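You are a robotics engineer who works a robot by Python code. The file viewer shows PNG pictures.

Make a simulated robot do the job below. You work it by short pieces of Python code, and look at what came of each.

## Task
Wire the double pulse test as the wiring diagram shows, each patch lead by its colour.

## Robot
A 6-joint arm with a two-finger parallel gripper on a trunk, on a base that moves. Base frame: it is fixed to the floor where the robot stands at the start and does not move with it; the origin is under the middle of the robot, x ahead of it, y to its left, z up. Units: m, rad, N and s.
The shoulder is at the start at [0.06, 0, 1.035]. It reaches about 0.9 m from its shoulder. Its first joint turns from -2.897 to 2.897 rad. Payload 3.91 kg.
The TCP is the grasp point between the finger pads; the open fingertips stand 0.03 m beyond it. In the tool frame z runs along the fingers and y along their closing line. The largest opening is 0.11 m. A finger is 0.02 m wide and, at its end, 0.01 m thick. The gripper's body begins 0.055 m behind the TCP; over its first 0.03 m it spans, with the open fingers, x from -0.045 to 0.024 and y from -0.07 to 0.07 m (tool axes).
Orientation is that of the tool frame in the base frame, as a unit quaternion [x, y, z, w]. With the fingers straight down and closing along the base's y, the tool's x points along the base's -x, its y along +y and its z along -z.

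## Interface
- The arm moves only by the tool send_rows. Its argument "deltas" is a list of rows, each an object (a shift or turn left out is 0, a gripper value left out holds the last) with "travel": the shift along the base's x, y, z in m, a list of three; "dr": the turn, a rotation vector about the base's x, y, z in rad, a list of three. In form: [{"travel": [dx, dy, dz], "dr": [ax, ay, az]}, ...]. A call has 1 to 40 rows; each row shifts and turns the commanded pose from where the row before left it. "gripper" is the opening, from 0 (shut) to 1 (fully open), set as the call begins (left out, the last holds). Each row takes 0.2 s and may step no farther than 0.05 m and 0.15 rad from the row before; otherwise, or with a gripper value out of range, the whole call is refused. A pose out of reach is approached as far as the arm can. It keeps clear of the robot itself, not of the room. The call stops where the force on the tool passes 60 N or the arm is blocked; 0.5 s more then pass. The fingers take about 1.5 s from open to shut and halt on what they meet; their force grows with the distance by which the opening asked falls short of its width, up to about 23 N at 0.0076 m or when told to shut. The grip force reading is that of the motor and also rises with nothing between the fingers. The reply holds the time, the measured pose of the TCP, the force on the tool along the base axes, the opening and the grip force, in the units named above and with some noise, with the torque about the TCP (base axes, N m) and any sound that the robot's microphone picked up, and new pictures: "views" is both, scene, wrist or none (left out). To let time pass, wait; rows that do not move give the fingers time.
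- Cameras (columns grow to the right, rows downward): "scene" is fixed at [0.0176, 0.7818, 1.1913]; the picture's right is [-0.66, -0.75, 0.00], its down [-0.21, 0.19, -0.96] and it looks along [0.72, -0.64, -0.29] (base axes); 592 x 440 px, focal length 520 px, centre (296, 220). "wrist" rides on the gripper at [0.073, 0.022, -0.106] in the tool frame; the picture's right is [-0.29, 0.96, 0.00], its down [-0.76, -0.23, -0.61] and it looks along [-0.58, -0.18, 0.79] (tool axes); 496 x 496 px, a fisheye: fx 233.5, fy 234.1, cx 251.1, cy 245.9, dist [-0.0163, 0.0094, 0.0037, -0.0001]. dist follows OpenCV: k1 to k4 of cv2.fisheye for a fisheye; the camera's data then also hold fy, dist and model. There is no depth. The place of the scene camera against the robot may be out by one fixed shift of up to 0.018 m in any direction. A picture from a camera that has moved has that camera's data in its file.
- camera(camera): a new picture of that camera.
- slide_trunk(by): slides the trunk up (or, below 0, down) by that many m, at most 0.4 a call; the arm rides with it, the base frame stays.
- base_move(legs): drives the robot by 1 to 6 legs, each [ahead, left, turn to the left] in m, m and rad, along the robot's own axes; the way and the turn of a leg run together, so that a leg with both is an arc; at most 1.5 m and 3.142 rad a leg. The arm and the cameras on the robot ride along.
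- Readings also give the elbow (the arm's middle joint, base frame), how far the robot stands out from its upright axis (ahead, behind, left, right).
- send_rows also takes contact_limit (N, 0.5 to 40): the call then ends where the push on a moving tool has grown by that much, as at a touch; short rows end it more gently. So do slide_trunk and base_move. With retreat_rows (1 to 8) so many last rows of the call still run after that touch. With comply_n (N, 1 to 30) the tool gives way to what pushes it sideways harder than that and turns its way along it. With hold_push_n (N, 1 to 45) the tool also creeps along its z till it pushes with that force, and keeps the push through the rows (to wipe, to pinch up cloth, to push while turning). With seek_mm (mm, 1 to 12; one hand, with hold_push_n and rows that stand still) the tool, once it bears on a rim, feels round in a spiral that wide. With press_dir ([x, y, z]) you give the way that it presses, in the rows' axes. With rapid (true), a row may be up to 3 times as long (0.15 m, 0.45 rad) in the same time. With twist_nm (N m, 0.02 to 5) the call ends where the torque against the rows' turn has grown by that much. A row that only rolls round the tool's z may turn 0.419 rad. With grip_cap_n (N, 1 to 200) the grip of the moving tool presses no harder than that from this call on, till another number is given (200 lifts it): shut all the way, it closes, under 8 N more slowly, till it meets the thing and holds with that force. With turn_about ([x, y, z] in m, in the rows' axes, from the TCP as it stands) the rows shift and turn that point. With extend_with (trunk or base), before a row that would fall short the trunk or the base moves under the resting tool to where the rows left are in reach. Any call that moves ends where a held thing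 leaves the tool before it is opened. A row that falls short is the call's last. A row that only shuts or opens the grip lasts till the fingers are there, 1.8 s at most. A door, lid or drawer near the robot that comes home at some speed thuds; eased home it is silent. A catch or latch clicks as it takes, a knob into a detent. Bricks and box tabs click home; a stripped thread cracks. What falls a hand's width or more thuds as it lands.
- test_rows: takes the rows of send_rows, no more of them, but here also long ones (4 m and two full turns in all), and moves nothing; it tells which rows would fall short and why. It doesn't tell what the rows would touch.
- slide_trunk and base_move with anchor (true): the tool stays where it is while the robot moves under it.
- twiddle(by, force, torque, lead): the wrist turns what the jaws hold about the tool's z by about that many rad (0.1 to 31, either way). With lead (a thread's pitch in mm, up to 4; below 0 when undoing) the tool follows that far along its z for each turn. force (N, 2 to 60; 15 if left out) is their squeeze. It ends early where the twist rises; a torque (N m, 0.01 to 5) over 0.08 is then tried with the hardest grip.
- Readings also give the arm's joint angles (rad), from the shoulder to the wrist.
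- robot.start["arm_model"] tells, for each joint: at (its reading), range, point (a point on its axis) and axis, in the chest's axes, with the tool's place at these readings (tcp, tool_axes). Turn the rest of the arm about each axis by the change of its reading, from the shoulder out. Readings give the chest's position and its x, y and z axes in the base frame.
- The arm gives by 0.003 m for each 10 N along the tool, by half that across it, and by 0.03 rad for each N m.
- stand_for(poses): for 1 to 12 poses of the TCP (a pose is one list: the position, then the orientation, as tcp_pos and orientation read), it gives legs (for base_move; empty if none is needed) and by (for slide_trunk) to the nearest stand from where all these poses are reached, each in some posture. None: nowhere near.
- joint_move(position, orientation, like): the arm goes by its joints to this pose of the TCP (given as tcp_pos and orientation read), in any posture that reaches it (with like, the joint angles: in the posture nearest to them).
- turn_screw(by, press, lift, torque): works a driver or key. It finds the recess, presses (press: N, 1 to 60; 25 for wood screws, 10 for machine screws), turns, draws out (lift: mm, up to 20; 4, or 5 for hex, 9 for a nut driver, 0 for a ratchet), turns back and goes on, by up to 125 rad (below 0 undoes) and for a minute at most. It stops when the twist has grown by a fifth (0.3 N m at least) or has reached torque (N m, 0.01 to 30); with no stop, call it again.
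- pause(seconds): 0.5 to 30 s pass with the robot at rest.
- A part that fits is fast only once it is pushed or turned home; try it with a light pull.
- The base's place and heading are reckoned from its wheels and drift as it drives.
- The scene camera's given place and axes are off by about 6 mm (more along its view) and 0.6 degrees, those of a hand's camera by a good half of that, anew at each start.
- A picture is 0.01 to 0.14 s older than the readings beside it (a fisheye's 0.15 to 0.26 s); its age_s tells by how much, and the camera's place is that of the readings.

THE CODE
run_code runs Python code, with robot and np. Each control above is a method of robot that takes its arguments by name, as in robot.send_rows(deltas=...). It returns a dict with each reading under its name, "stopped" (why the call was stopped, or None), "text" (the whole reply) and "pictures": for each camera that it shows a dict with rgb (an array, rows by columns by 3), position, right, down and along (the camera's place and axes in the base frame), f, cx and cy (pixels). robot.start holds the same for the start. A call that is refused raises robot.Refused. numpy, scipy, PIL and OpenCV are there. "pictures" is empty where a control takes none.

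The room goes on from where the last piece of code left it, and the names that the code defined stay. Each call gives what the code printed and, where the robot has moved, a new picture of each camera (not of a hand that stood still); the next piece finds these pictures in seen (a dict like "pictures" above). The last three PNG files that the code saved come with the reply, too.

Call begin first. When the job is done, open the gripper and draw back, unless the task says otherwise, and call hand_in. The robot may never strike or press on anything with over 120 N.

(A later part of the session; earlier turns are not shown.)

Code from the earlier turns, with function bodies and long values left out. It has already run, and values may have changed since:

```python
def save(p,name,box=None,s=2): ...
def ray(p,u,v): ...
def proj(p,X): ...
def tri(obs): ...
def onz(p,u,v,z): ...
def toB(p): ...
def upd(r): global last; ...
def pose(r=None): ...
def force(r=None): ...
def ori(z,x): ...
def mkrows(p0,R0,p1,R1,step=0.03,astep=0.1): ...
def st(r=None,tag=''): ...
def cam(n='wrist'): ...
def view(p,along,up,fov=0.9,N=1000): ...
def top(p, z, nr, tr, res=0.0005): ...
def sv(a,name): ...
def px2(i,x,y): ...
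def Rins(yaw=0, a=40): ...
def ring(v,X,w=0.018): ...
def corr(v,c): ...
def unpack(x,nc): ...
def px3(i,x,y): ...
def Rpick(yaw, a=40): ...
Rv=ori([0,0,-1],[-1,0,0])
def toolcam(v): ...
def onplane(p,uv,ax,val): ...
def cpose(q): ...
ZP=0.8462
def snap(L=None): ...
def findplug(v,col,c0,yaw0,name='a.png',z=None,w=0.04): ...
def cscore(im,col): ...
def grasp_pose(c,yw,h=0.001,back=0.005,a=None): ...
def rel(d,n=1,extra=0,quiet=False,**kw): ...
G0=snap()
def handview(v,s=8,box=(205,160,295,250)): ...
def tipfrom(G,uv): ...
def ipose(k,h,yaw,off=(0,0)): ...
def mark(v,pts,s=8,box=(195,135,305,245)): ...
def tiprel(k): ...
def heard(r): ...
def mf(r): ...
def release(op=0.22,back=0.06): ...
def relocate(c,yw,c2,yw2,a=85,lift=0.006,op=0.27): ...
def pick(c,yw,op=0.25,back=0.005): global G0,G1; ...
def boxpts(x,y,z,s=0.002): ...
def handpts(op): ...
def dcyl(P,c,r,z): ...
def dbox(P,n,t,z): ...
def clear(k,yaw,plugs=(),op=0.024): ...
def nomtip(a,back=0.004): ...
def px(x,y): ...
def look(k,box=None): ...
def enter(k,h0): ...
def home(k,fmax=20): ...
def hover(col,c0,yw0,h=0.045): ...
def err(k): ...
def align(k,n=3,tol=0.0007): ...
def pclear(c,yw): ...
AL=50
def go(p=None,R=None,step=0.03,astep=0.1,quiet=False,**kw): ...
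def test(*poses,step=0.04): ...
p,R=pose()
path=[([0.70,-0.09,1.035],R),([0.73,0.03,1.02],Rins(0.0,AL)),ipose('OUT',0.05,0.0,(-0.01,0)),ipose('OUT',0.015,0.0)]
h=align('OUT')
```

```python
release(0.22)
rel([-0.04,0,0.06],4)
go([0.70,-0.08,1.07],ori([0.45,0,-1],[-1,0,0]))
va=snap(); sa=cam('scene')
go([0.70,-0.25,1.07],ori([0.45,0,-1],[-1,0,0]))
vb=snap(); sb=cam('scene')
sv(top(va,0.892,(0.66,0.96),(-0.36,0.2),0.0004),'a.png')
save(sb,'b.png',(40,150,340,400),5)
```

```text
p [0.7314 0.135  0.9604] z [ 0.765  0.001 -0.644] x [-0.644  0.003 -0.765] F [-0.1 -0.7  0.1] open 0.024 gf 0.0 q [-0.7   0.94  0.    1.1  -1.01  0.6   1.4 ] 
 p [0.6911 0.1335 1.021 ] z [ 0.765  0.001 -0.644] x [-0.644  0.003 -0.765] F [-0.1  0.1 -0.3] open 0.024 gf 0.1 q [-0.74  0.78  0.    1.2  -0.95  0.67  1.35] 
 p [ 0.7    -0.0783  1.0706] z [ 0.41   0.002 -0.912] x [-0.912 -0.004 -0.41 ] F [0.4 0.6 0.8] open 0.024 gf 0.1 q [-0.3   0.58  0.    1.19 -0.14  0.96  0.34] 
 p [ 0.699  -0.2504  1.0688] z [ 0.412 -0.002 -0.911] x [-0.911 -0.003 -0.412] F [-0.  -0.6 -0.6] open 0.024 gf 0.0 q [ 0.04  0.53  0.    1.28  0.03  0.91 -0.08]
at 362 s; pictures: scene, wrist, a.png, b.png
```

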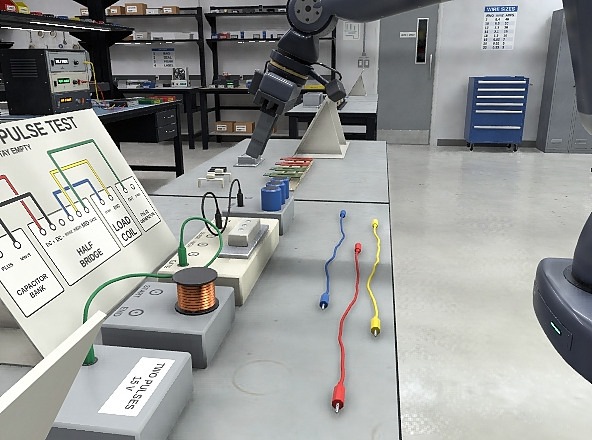

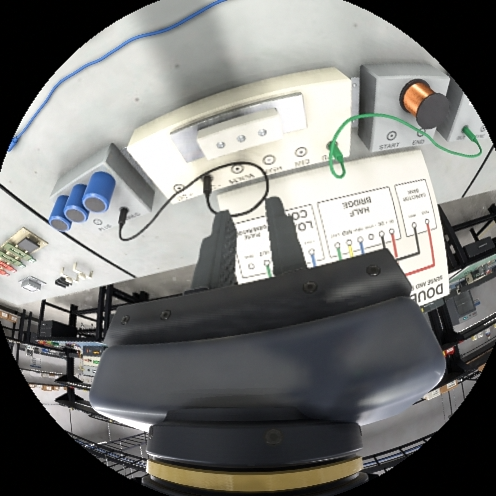

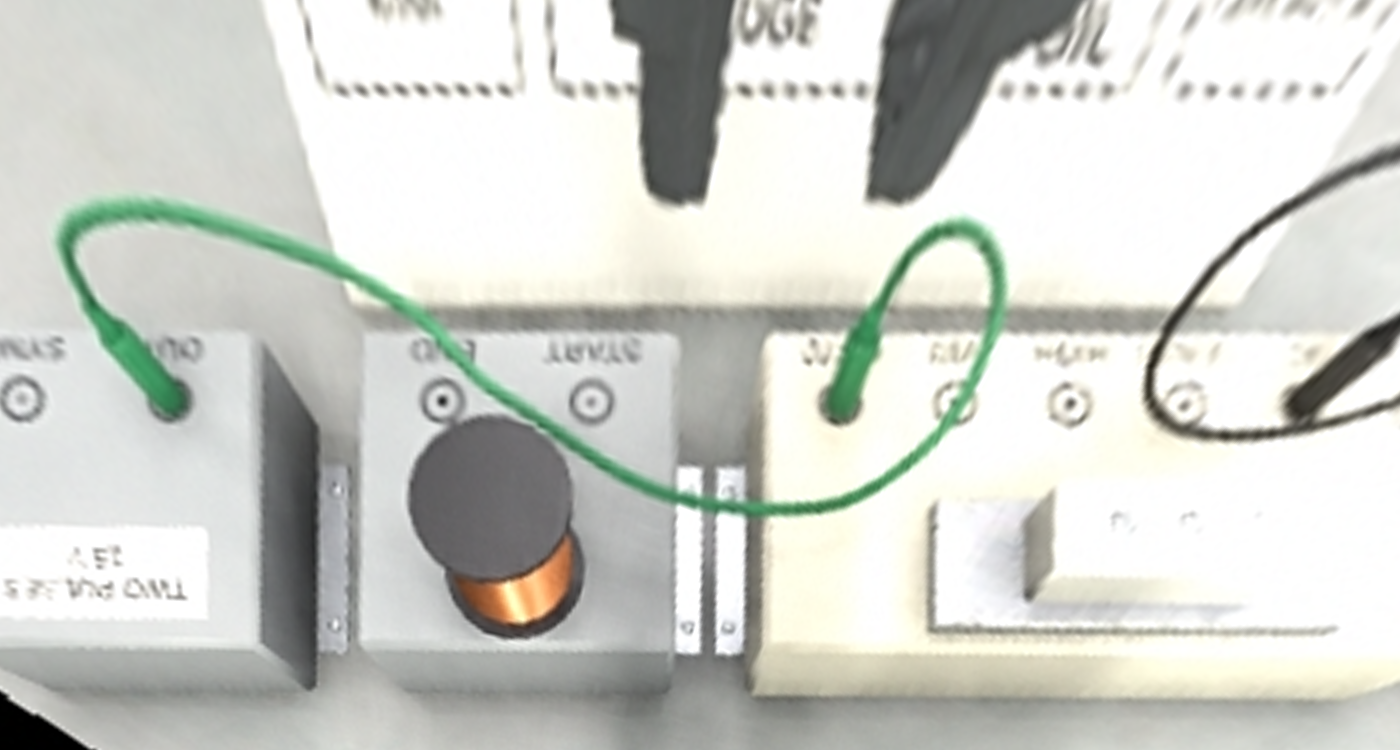

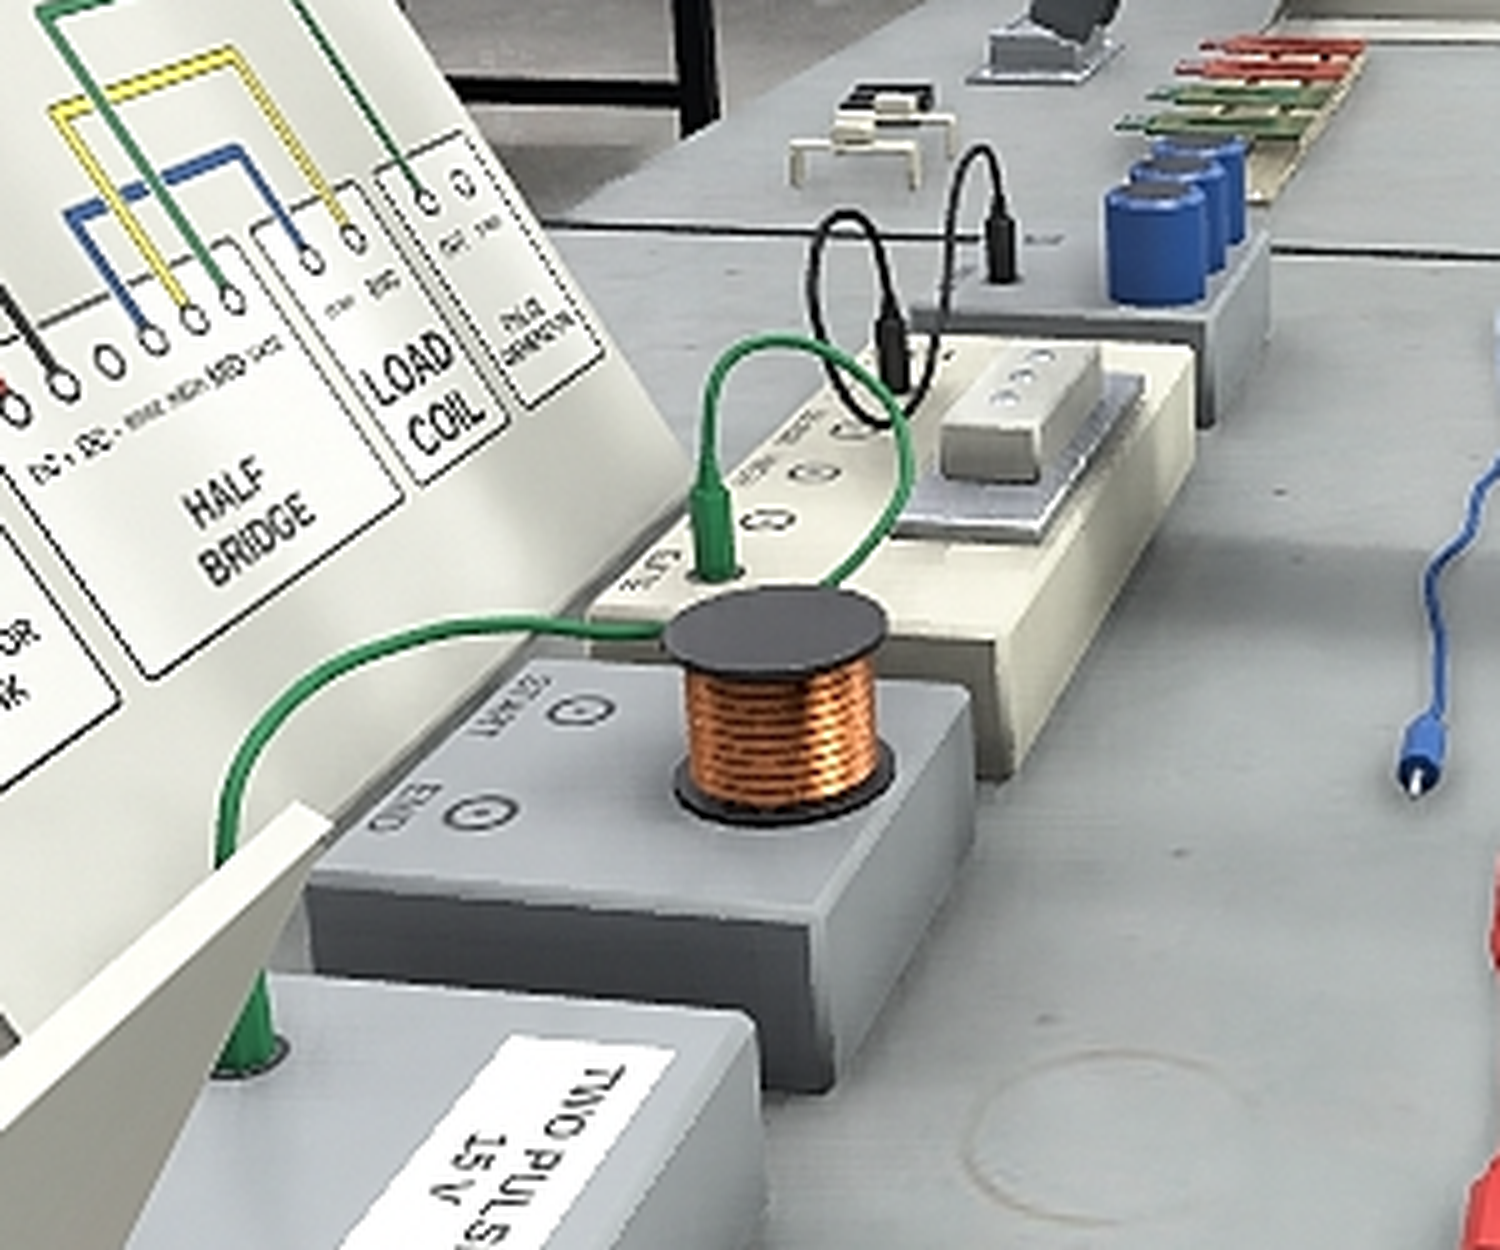

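```python
AL=35
go([0.6,-0.2,1.05],Rv)
c,yw=hover('blue',[0.581,-0.132],np.pi/2); print(pclear(c,yw))
```

```text
p [ 0.5994 -0.1996  1.0501] z [ 0.  0. -1.] x [-1.     0.005  0.   ] F [ 0.2 -0.4  0.6] open 0.024 gf 0.1 q [-0.06  0.49  0.    1.33  0.    1.31  0.05] 
 p [ 0.5819 -0.1543  0.9109] z [-0.     0.819 -0.573] x [0.007 0.573 0.819] F [-0.7  0.3 -1.4] open 0.0327 gf 0.1 q [0.2  0.85 0.   1.56 1.   1.26 0.76] 
blue centre [ 0.5823 -0.132 ] yaw deg 90.4 cost 27.4
hb:54
at 369 s; pictures: scene, wrist, b.png
```

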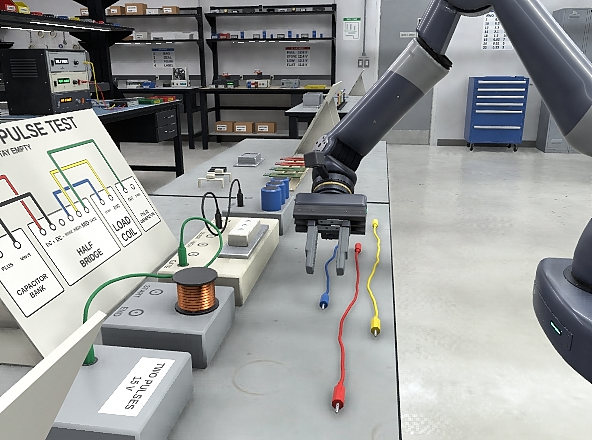

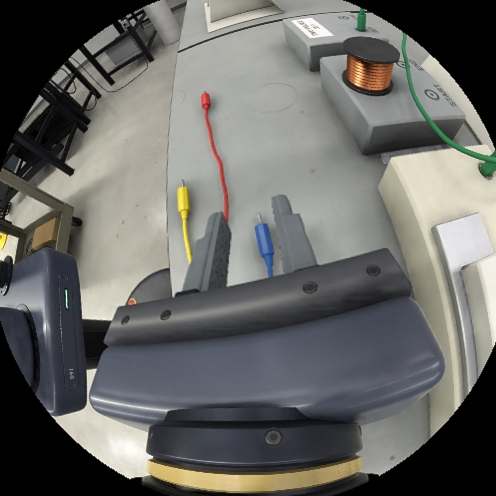

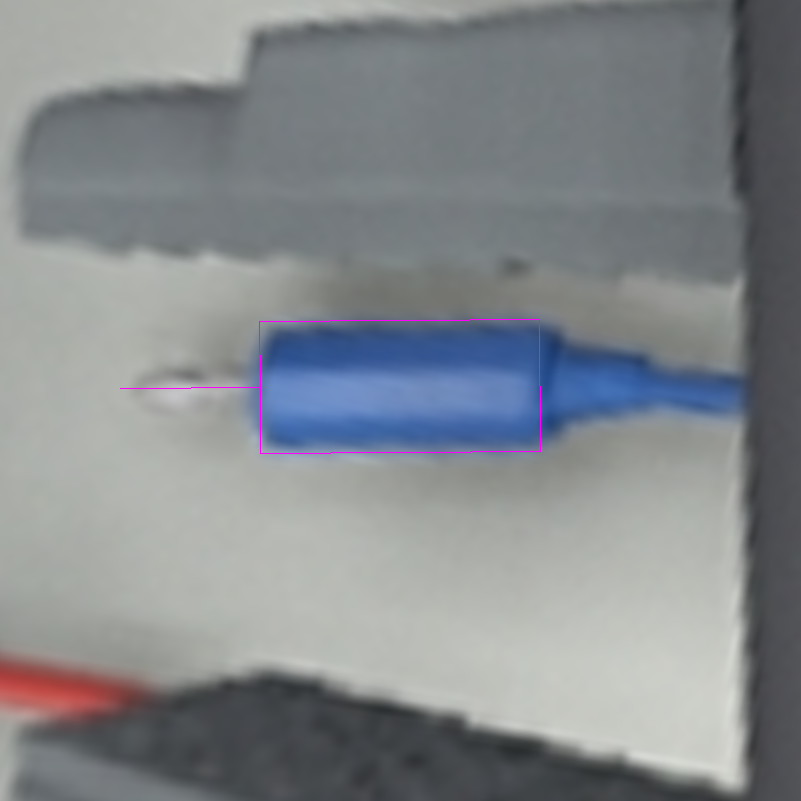

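```python
if pick(c,yw,back=0.005):
    p,R=pose(); go(p+[0.008,0.14,0],R,step=0.012)
```

```text
p [ 0.582  -0.1557  0.8649] z [-0.006  0.82  -0.572] x [-0.002  0.572  0.82 ] F [-0.1  0.6  0.3] open 0.028 gf 0.0 q [0.21 0.95 0.   1.55 1.02 1.22 0.67] STOP:stopped in row 9: the force on the tool changed by as much as was asked; the commanded pose now lies on the row's line, as far along as the tool got
corner [ 0.5818 -0.1368  0.8395]
 p [ 0.5821 -0.1559  0.8647] z [-0.006  0.821 -0.571] x [-0.     0.571  0.821] F [0.3 0.  1.1] open 0.0109 gf 23.4 q [0.21 0.95 0.   1.55 1.02 1.22 0.67] 
 p [ 0.5812 -0.1561  0.9008] z [-0.006  0.821 -0.571] x [-0.     0.571  0.821] F [-0.4 -0.2 -0.6] open 0.0109 gf 22.7 q [0.21 0.87 0.   1.56 1.   1.26 0.74] 
 p [ 0.5873 -0.0165  0.9013] z [-0.006  0.821 -0.571] x [-0.     0.571  0.821] F [ 0.6 -0.2 -0.6] open 0.0109 gf 23.1 q [-0.1   0.87  0.    1.57  1.19  1.08  0.83]
at 380 s; pictures: scene, wrist, a.png
```

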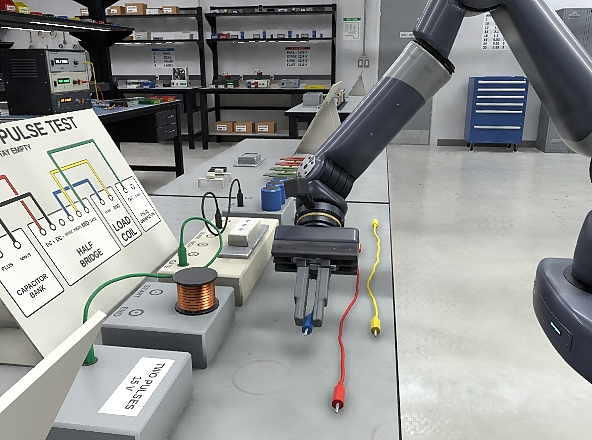

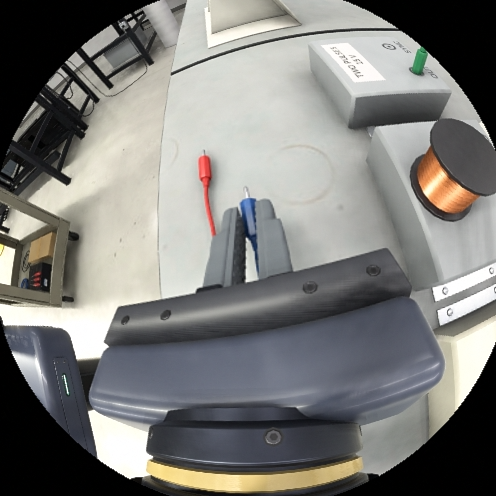

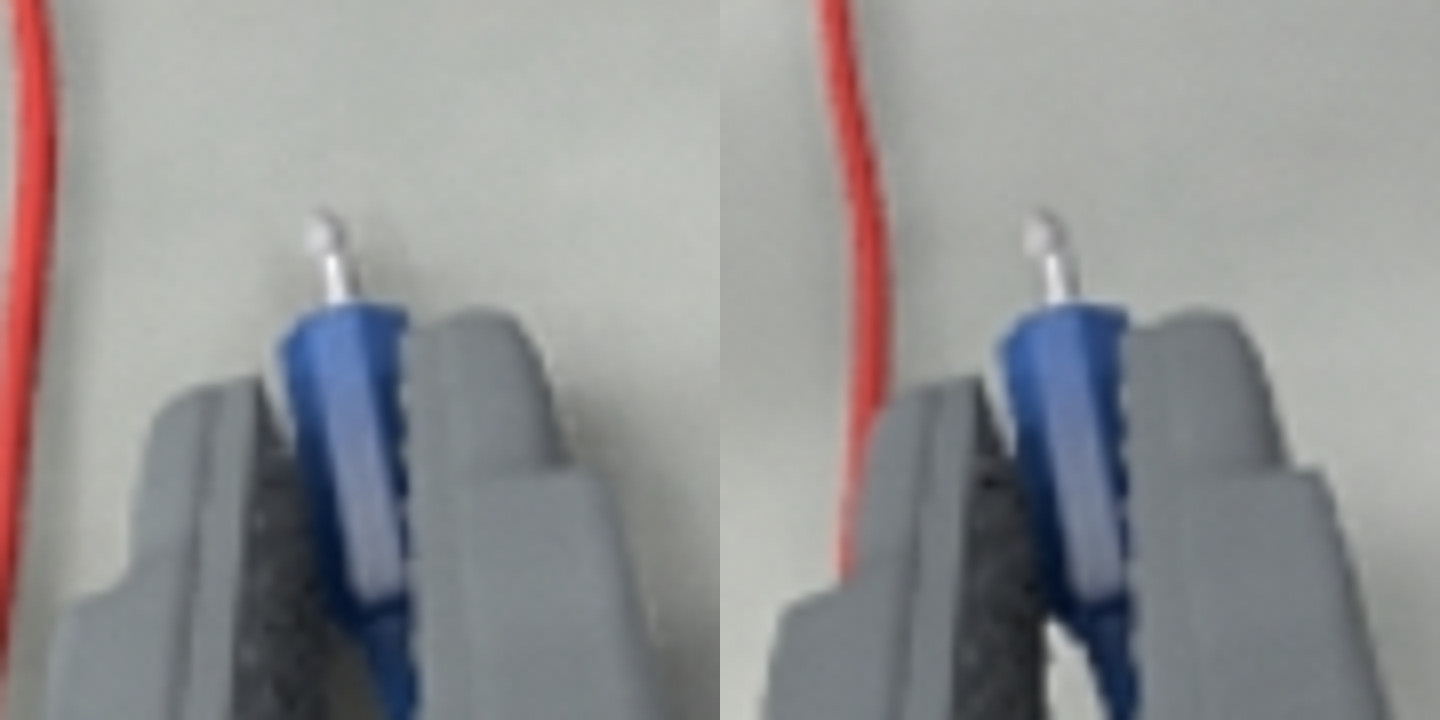

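```python
TIP,upv=tipfrom(G0,px(321,208)); print(TIP,upv,nomtip(35,0.005))
p,R=pose()
go([0.60,-0.15,0.97],R,step=0.02)
go([0.66,-0.20,0.99],Rins(-0.15,AL),step=0.02)
go(*ipose('HIGH',0.055,-0.15,(-0.03,0)),step=0.015)
go(*ipose('HIGH',0.02,-0.15),step=0.008)
h=align('HIGH'); look('HIGH');
```

```text
[ 0.0135 -0.0001  0.0529] [ 0.8219 -0.0023 -0.5696] [0.0138 0.     0.0536]
 p [ 0.6015 -0.1499  0.9696] z [-0.006  0.821 -0.571] x [-0.     0.571  0.821] F [-0.3 -0.2  0.3] open 0.0109 gf 23.0 q [0.19 0.76 0.   1.48 0.96 1.35 0.91] 
 p [ 0.6603 -0.1996  0.9908] z [ 0.567 -0.081 -0.82 ] x [-0.811  0.117 -0.573] F [ 0.2  0.4 -0.4] open 0.0109 gf 23.2 q [-0.11  0.49  0.    1.67 -0.35  0.41  0.52] 
 p [ 0.7494 -0.2259  0.9957] z [ 0.569 -0.085 -0.818] x [-0.808  0.126 -0.576] F [ 0.6 -1.  -0.1] open 0.0109 gf 22.2 q [-0.04  0.68  0.    1.34 -0.2   0.52  0.33] 
 p [ 0.7784 -0.2243  0.9618] z [ 0.568 -0.089 -0.818] x [-0.809  0.12  -0.575] F [-0.3 -0.2 -0.1] open 0.0109 gf 23.0 q [-0.05  0.8   0.    1.25 -0.23  0.5   0.35] 
err [ 0.0009 -0.0006  0.    ] h 0.0206 ringscore 0.86
err [-0.0006  0.      0.    ] h 0.0199 ringscore 0.87
tip-socket [ 0.0005 -0.0002  0.0199]
ring 0.87143123 [-0.0002 -0.0002  0.    ]
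at 393 s; pictures: scene, wrist, a.png
```

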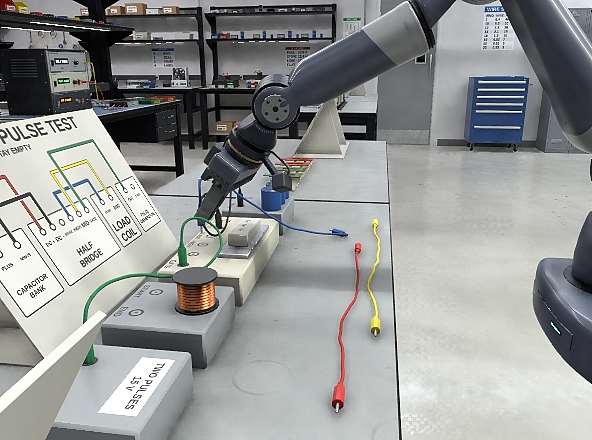

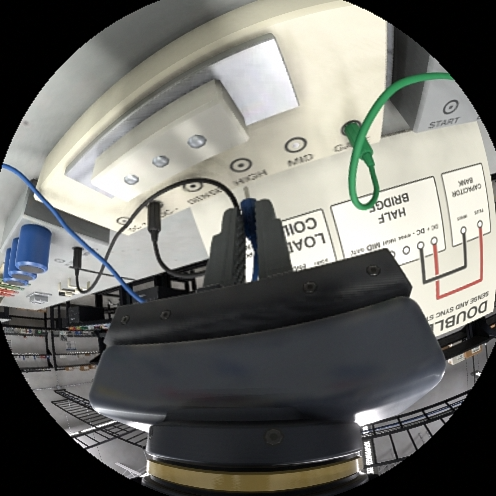

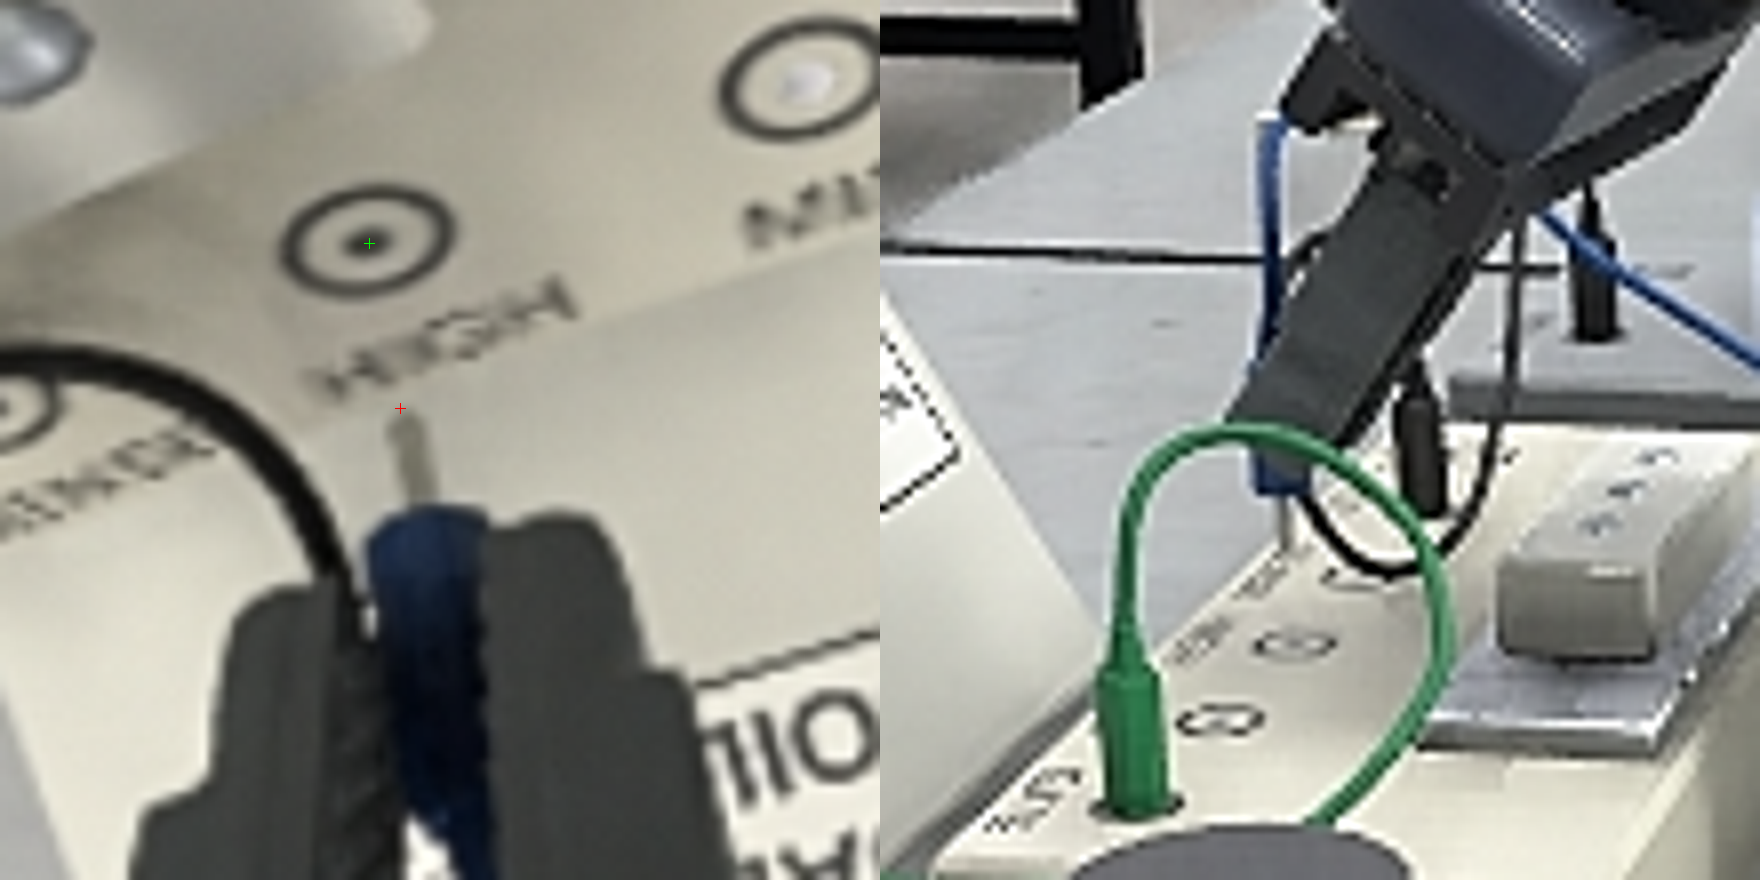

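```python
rel([-0.0004,0,0],1,quiet=True)
enter('HIGH',h)
if tiprel('HIGH')[2]<-0.0035: ok=home('HIGH')
look('HIGH');
```

```text
[ 0.     -0.0001  0.0029]
[-0.0006 -0.001   0.001 ] [ 0.1 -0.8  0.7] []
[0.0018 0.0002 0.0002] [-0.4 -0.6 -0.2] []
[ 0.0002  0.0005 -0.0021] [ 0.  -0.3  0.1] []
[-0.0012 -0.0005 -0.0047] [-1.5  2.5  2.4] []
[-0.0006 -0.0003 -0.005 ] [-0.2  0.7  3.9] []
[-0.001  -0.0002 -0.0058] [-0.2  1.1  2.4] []
[ 0.0014  0.0001 -0.0078] [0.3 0.2 2.9] []
[-0.0007 -0.0006 -0.009 ] [ 0.1 -0.1  5.5] []
[-0.0007 -0.0006 -0.0092] [-0.2  0.   5.9] []
[ 0.0002  0.0003 -0.0088] [ 0.2 -0.3  7.6] []
[-0.0002 -0.0014 -0.0107] [-0.5  1.8  9. ] []
[-0.0001 -0.0013 -0.0111] [-0.7  0.2 10.6] []
[-0.0008 -0.0002 -0.0109] [-0.7  1.1 11.5] []
[-0.0009 -0.0002 -0.0135] [-0.7  0.8  9. ] ['heard: snap']
[ 0.0002 -0.0005 -0.0144] [-0.5  0.9  9.2] []
[ 0.0002 -0.0005 -0.0145] [-0.2  0.3  9.1] []
[ 0.0001 -0.0005 -0.0146] [-1.   1.4 11. ] []
[ 0.0002 -0.0006 -0.0146] [-1.1  0.2 14.5] []
pull [-0.0009  0.0007 -0.0155] [-0.5  2.8 -2.6] []
tip-socket [-0.0007  0.     -0.0147]
ring 0.145084 [0.004 0.004 0.   ]
at 414 s; pictures: scene, wrist, a.png
```

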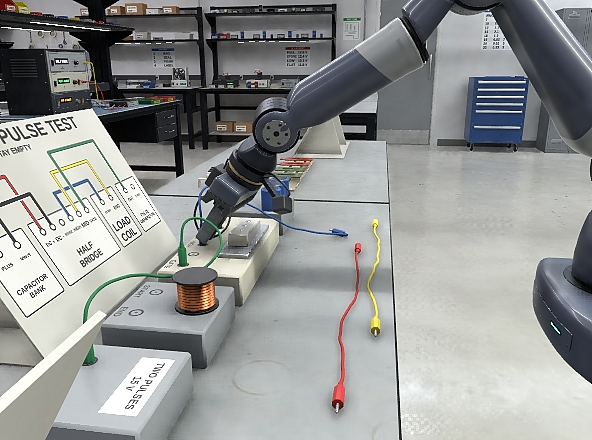

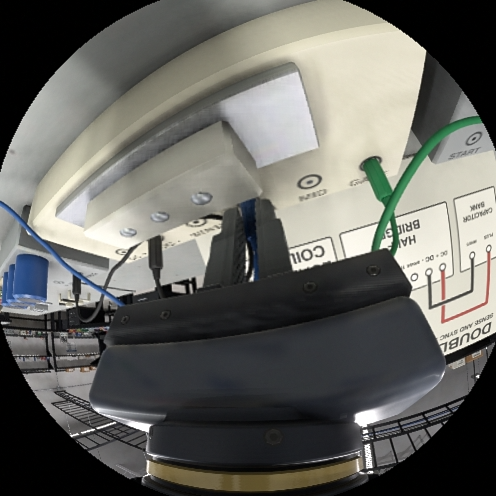

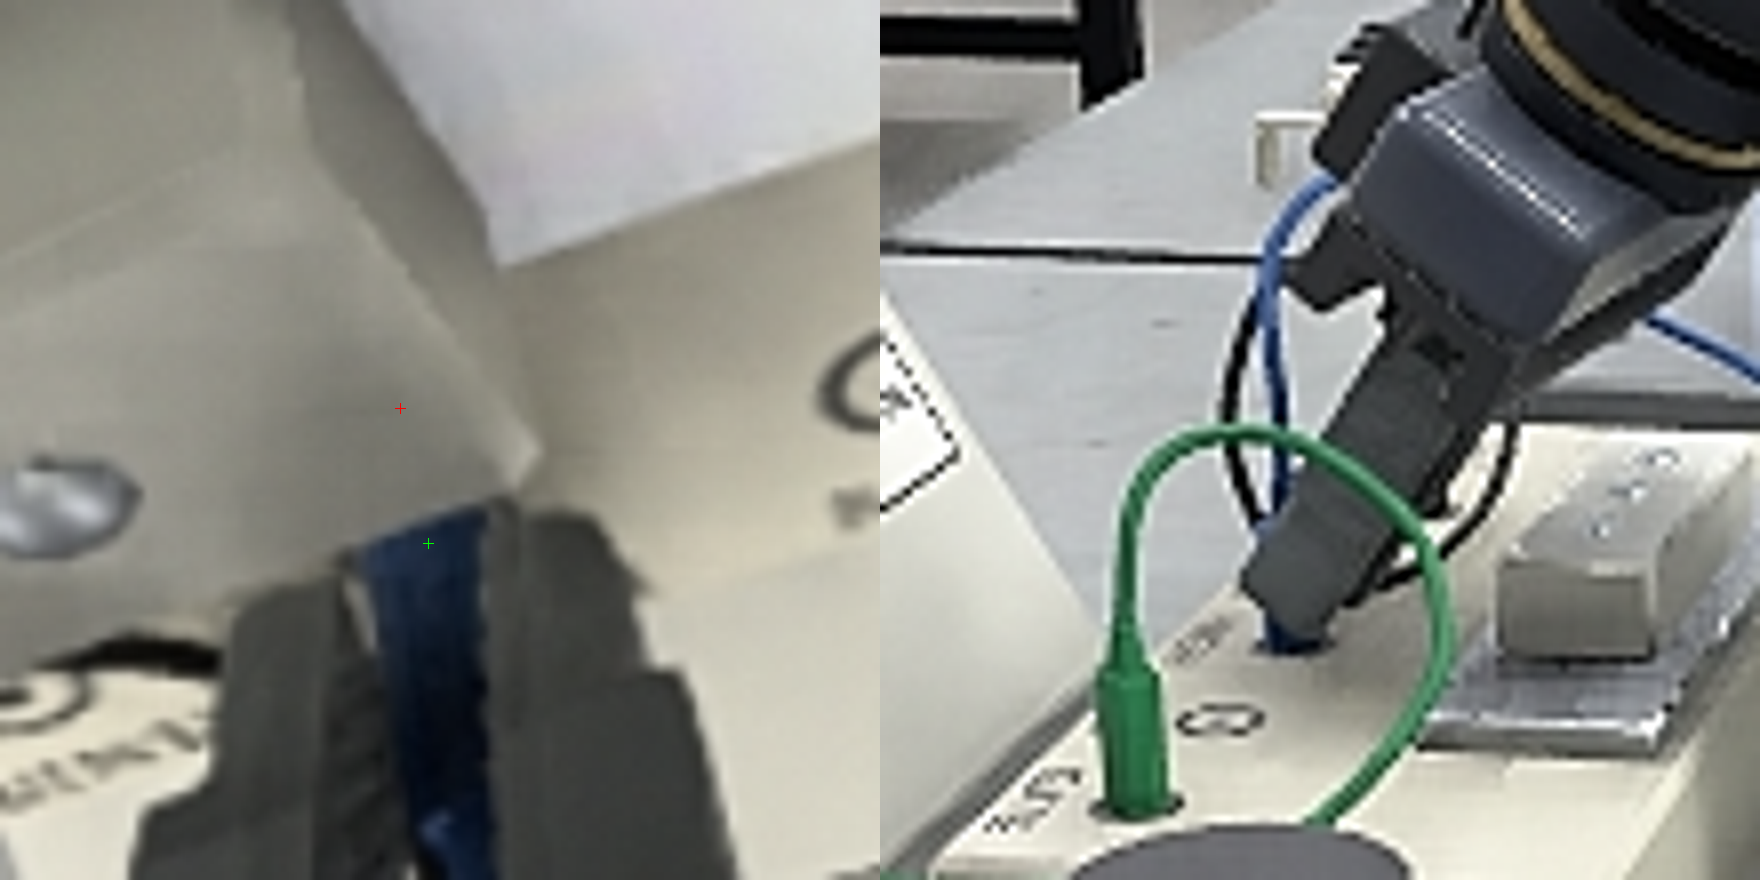

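```python
release(0.21,0.035)
rel([-0.06,0.012,0.012],7,contact_limit=2.5)
save(cam('scene'),'b.png',(130,120,400,330),5)
```

```text
p [ 0.7595 -0.2219  0.9565] z [ 0.564 -0.092 -0.82 ] x [-0.811  0.12  -0.572] F [-0.5 -1.   0.1] open 0.023 gf 0.1 q [-0.05  0.77  0.    1.33 -0.26  0.46  0.39] 
 p [ 0.6982 -0.2092  0.9671] z [ 0.564 -0.092 -0.82 ] x [-0.811  0.12  -0.572] F [0.5 0.5 0.1] open 0.023 gf 0.0 q [-0.09  0.62  0.    1.55 -0.35  0.4   0.5 ]
at 420 s; pictures: scene, wrist, b.png
```

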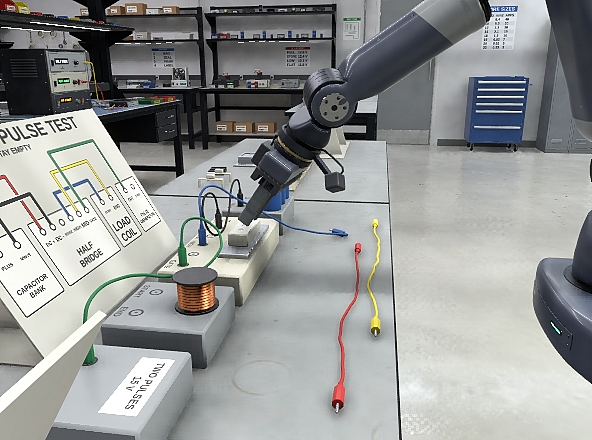

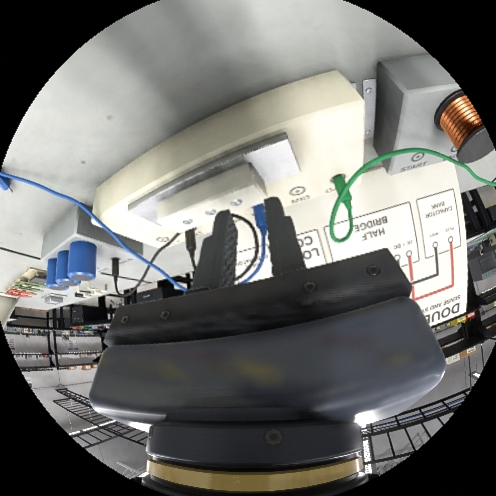

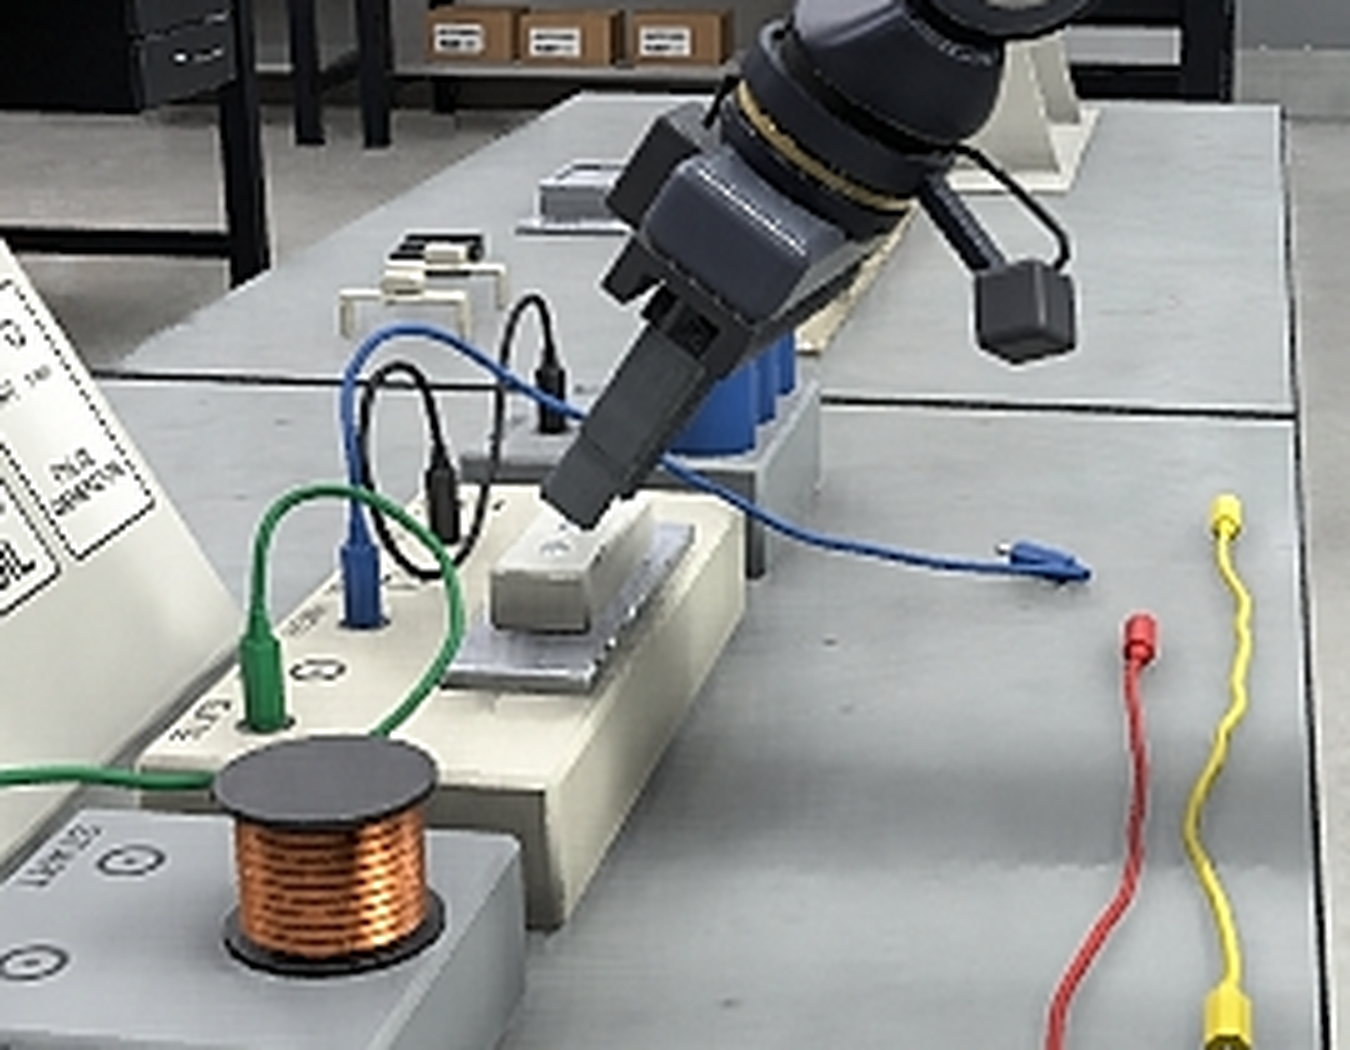

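```python
rel([-0.04,0,0.06],3)
go([0.60,-0.38,1.03],Rpick(-np.pi/2,70),gripper=0.3)
v=snap(); sv(top(v,0.846,(0.46,0.76),(-0.62,-0.28),0.0003),'a.png')
```

```text
p [ 0.6603 -0.2103  1.0277] z [ 0.564 -0.092 -0.82 ] x [-0.811  0.12  -0.572] F [ 0.6 -0.4 -0.5] open 0.023 gf 0.0 q [-0.09  0.43  0.    1.63 -0.28  0.51  0.43] 
 p [ 0.5982 -0.3783  1.03  ] z [-0.002 -0.341 -0.94 ] x [-0.001 -0.94   0.341] F [ 0.9 -0.5 -0.4] open 0.0332 gf 0.2 q [ 0.17  0.54  0.    1.36 -0.37  1.19 -1.63]
at 426 s; pictures: scene, wrist, a.png
```

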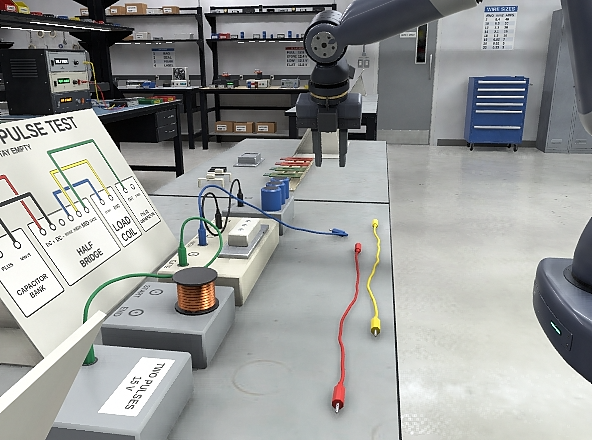

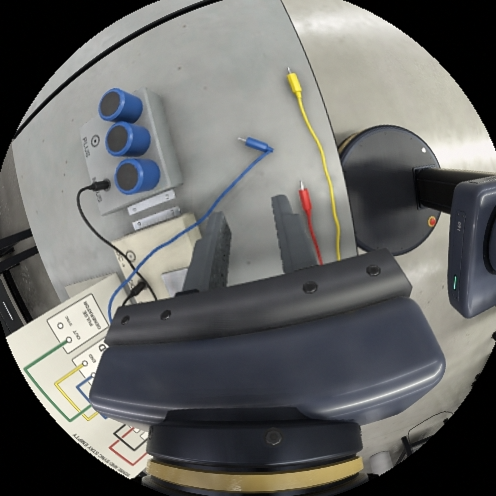

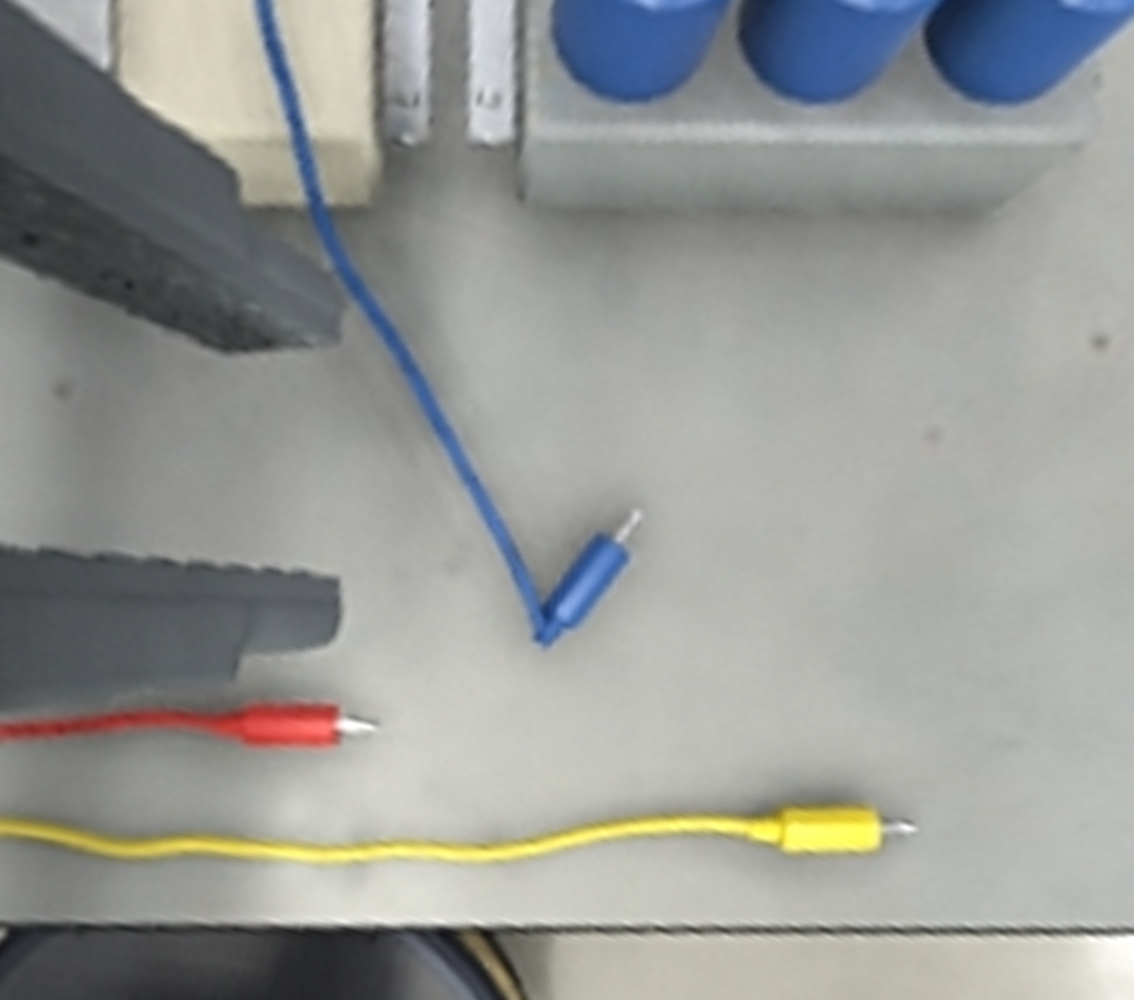

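```python
c,yw=findplug(v,'blue',[0.586,-0.456],np.radians(-36),'b.png')
d=np.array([np.cos(yw),np.sin(yw),0])
p,R=grasp_pose(c,yw,0.05,0.01,85)
test((p,R))
```

```text
blue centre [ 0.5861 -0.456 ] yaw deg -37.9 cost 108.0
7 every row is in reach
at 426 s; pictures: scene, wrist, b.png
```

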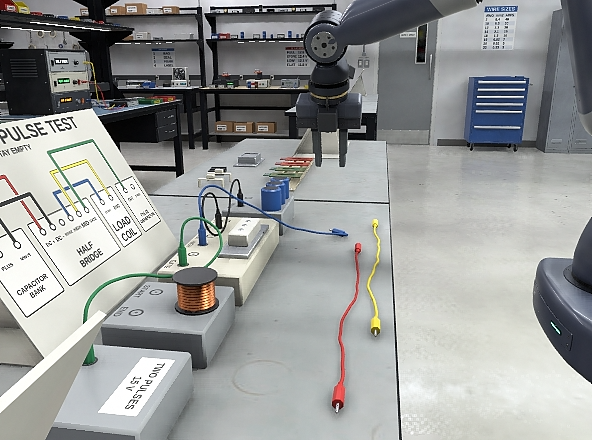

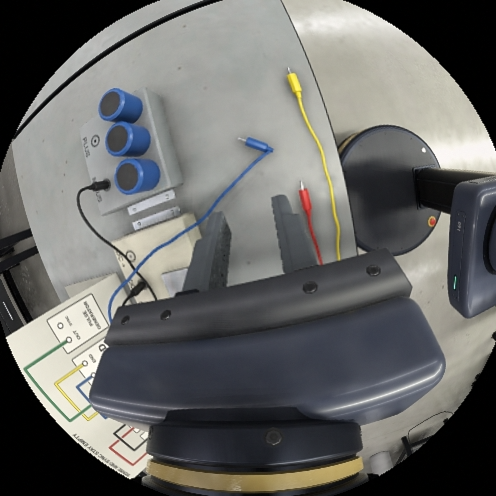

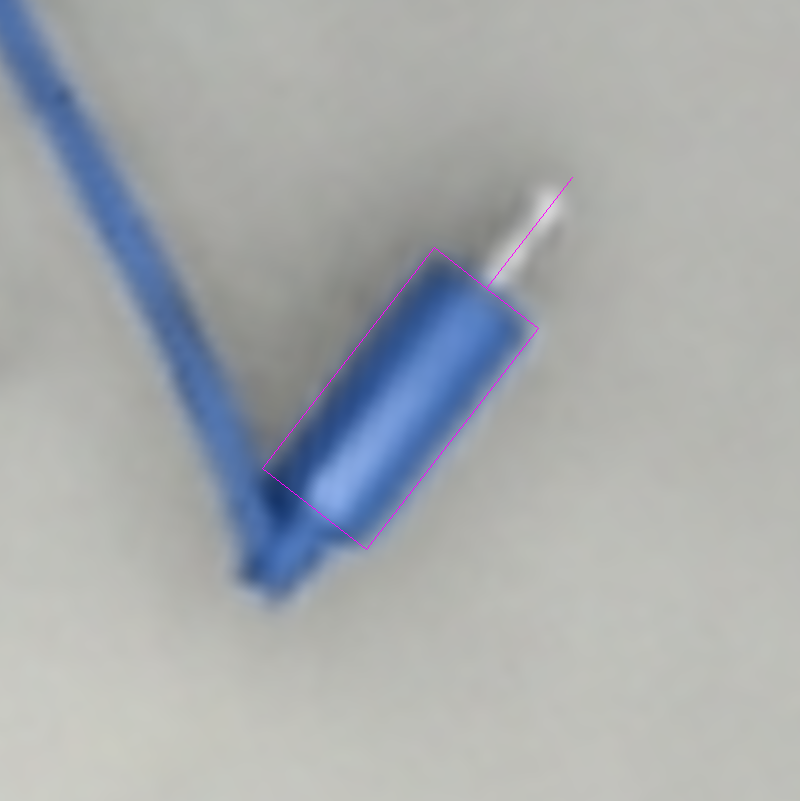

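```python
y2=np.radians(-98); c2=np.array([0.583,-0.470,ZP]); d2=np.array([np.cos(y2),np.sin(y2),0])
go(p,R,gripper=0.22)
relocate(c+d*0.005,yw,c2+d2*0.005,y2,op=0.22)
p,R=grasp_pose(c2,y2,0.05,0.005); go(p,R,gripper=0.3)
v=snap(); c,yw=findplug(v,'blue',c2,y2,'b.png'); print(pclear(c,yw))
```

```text
p [ 0.5847 -0.4559  0.9208] z [ 0.072 -0.047 -0.996] x [ 0.788 -0.61   0.086] F [-0.4  0.5  0.4] open 0.0239 gf 0.1 q [ 0.46  0.72  0.    1.41 -0.01  0.93 -2.96] 
 p [ 0.5876 -0.458   0.9117] z [ 0.07  -0.056 -0.996] x [ 0.783 -0.616  0.09 ] F [ 0.5  0.3 -0.9] open 0.0239 gf 0.0 q [ 0.46  0.74  0.    1.4  -0.02  0.91 -2.94] 
 p [ 0.5866 -0.4549  0.8818] z [ 0.069 -0.057 -0.996] x [ 0.789 -0.608  0.09 ] F [-0.   0.1  0.5] open 0.0239 gf 0.0 q [ 0.46  0.79  0.    1.42 -0.02  0.84 -2.94] 
 p [ 0.5879 -0.4596  0.8708] z [ 0.065 -0.05  -0.997] x [ 0.785 -0.614  0.082] F [-1.2  0.2 -0.2] open 0.0239 gf 0.0 q [ 0.46  0.82  0.    1.41 -0.02  0.83 -2.94] 
 p [ 0.5905 -0.4592  0.8699] z [ 0.064 -0.048 -0.997] x [ 0.785 -0.615  0.08 ] F [-0.4 -0.  -0.3] open 0.011 gf 23.4 q [ 0.46  0.82  0.    1.41 -0.02  0.83 -2.94] 
 p [ 0.5877 -0.4589  0.8775] z [ 0.064 -0.048 -0.997] x [ 0.784 -0.616  0.08 ] F [ 0.2 -0.3 -0.2] open 0.011 gf 22.6 q [ 0.46  0.81  0.    1.41 -0.02  0.84 -2.94] 
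 p [ 0.5839 -0.4728  0.8782] z [-0.017 -0.088 -0.996] x [-0.137 -0.986  0.09 ] F [-1.3 -0.3  0.9] open 0.011 gf 23.3 q [ 0.46  0.83  0.    1.35 -0.11  0.93 -1.85] 
 p [ 0.582  -0.4715  0.8723] z [-0.01  -0.088 -0.996] x [-0.133 -0.987  0.089] F [ 1.   0.1 -0.5] open 0.011 gf 22.8 q [ 0.46  0.84  0.    1.37 -0.1   0.91 -1.85] 
 p [ 0.5818 -0.4718  0.8727] z [-0.01  -0.088 -0.996] x [-0.133 -0.987  0.089] F [-0.9 -0.4  0.1] open 0.0239 gf 0.2 q [ 0.46  0.84  0.    1.36 -0.1   0.91 -1.85] 
 p [ 0.5822 -0.4717  0.9216] z [-0.01  -0.088 -0.996] x [-0.133 -0.987  0.089] F [-0.3 -0.1  0.4] open 0.0239 gf 0.0 q [ 0.46  0.76  0.    1.34 -0.1   1.02 -1.86] 
 p [ 0.5869 -0.4467  0.916 ] z [-0.113 -0.81  -0.576] x [-0.086 -0.569  0.817] F [ 0.1 -0.8 -0.8] open 0.0329 gf 0.0 q [ 0.11  0.87  0.    1.48 -1.1   1.16 -0.88] 
blue centre [ 0.5825 -0.4687] yaw deg -97.3 cost 107.0
hb:41
at 442 s; pictures: scene, wrist, b.png
```

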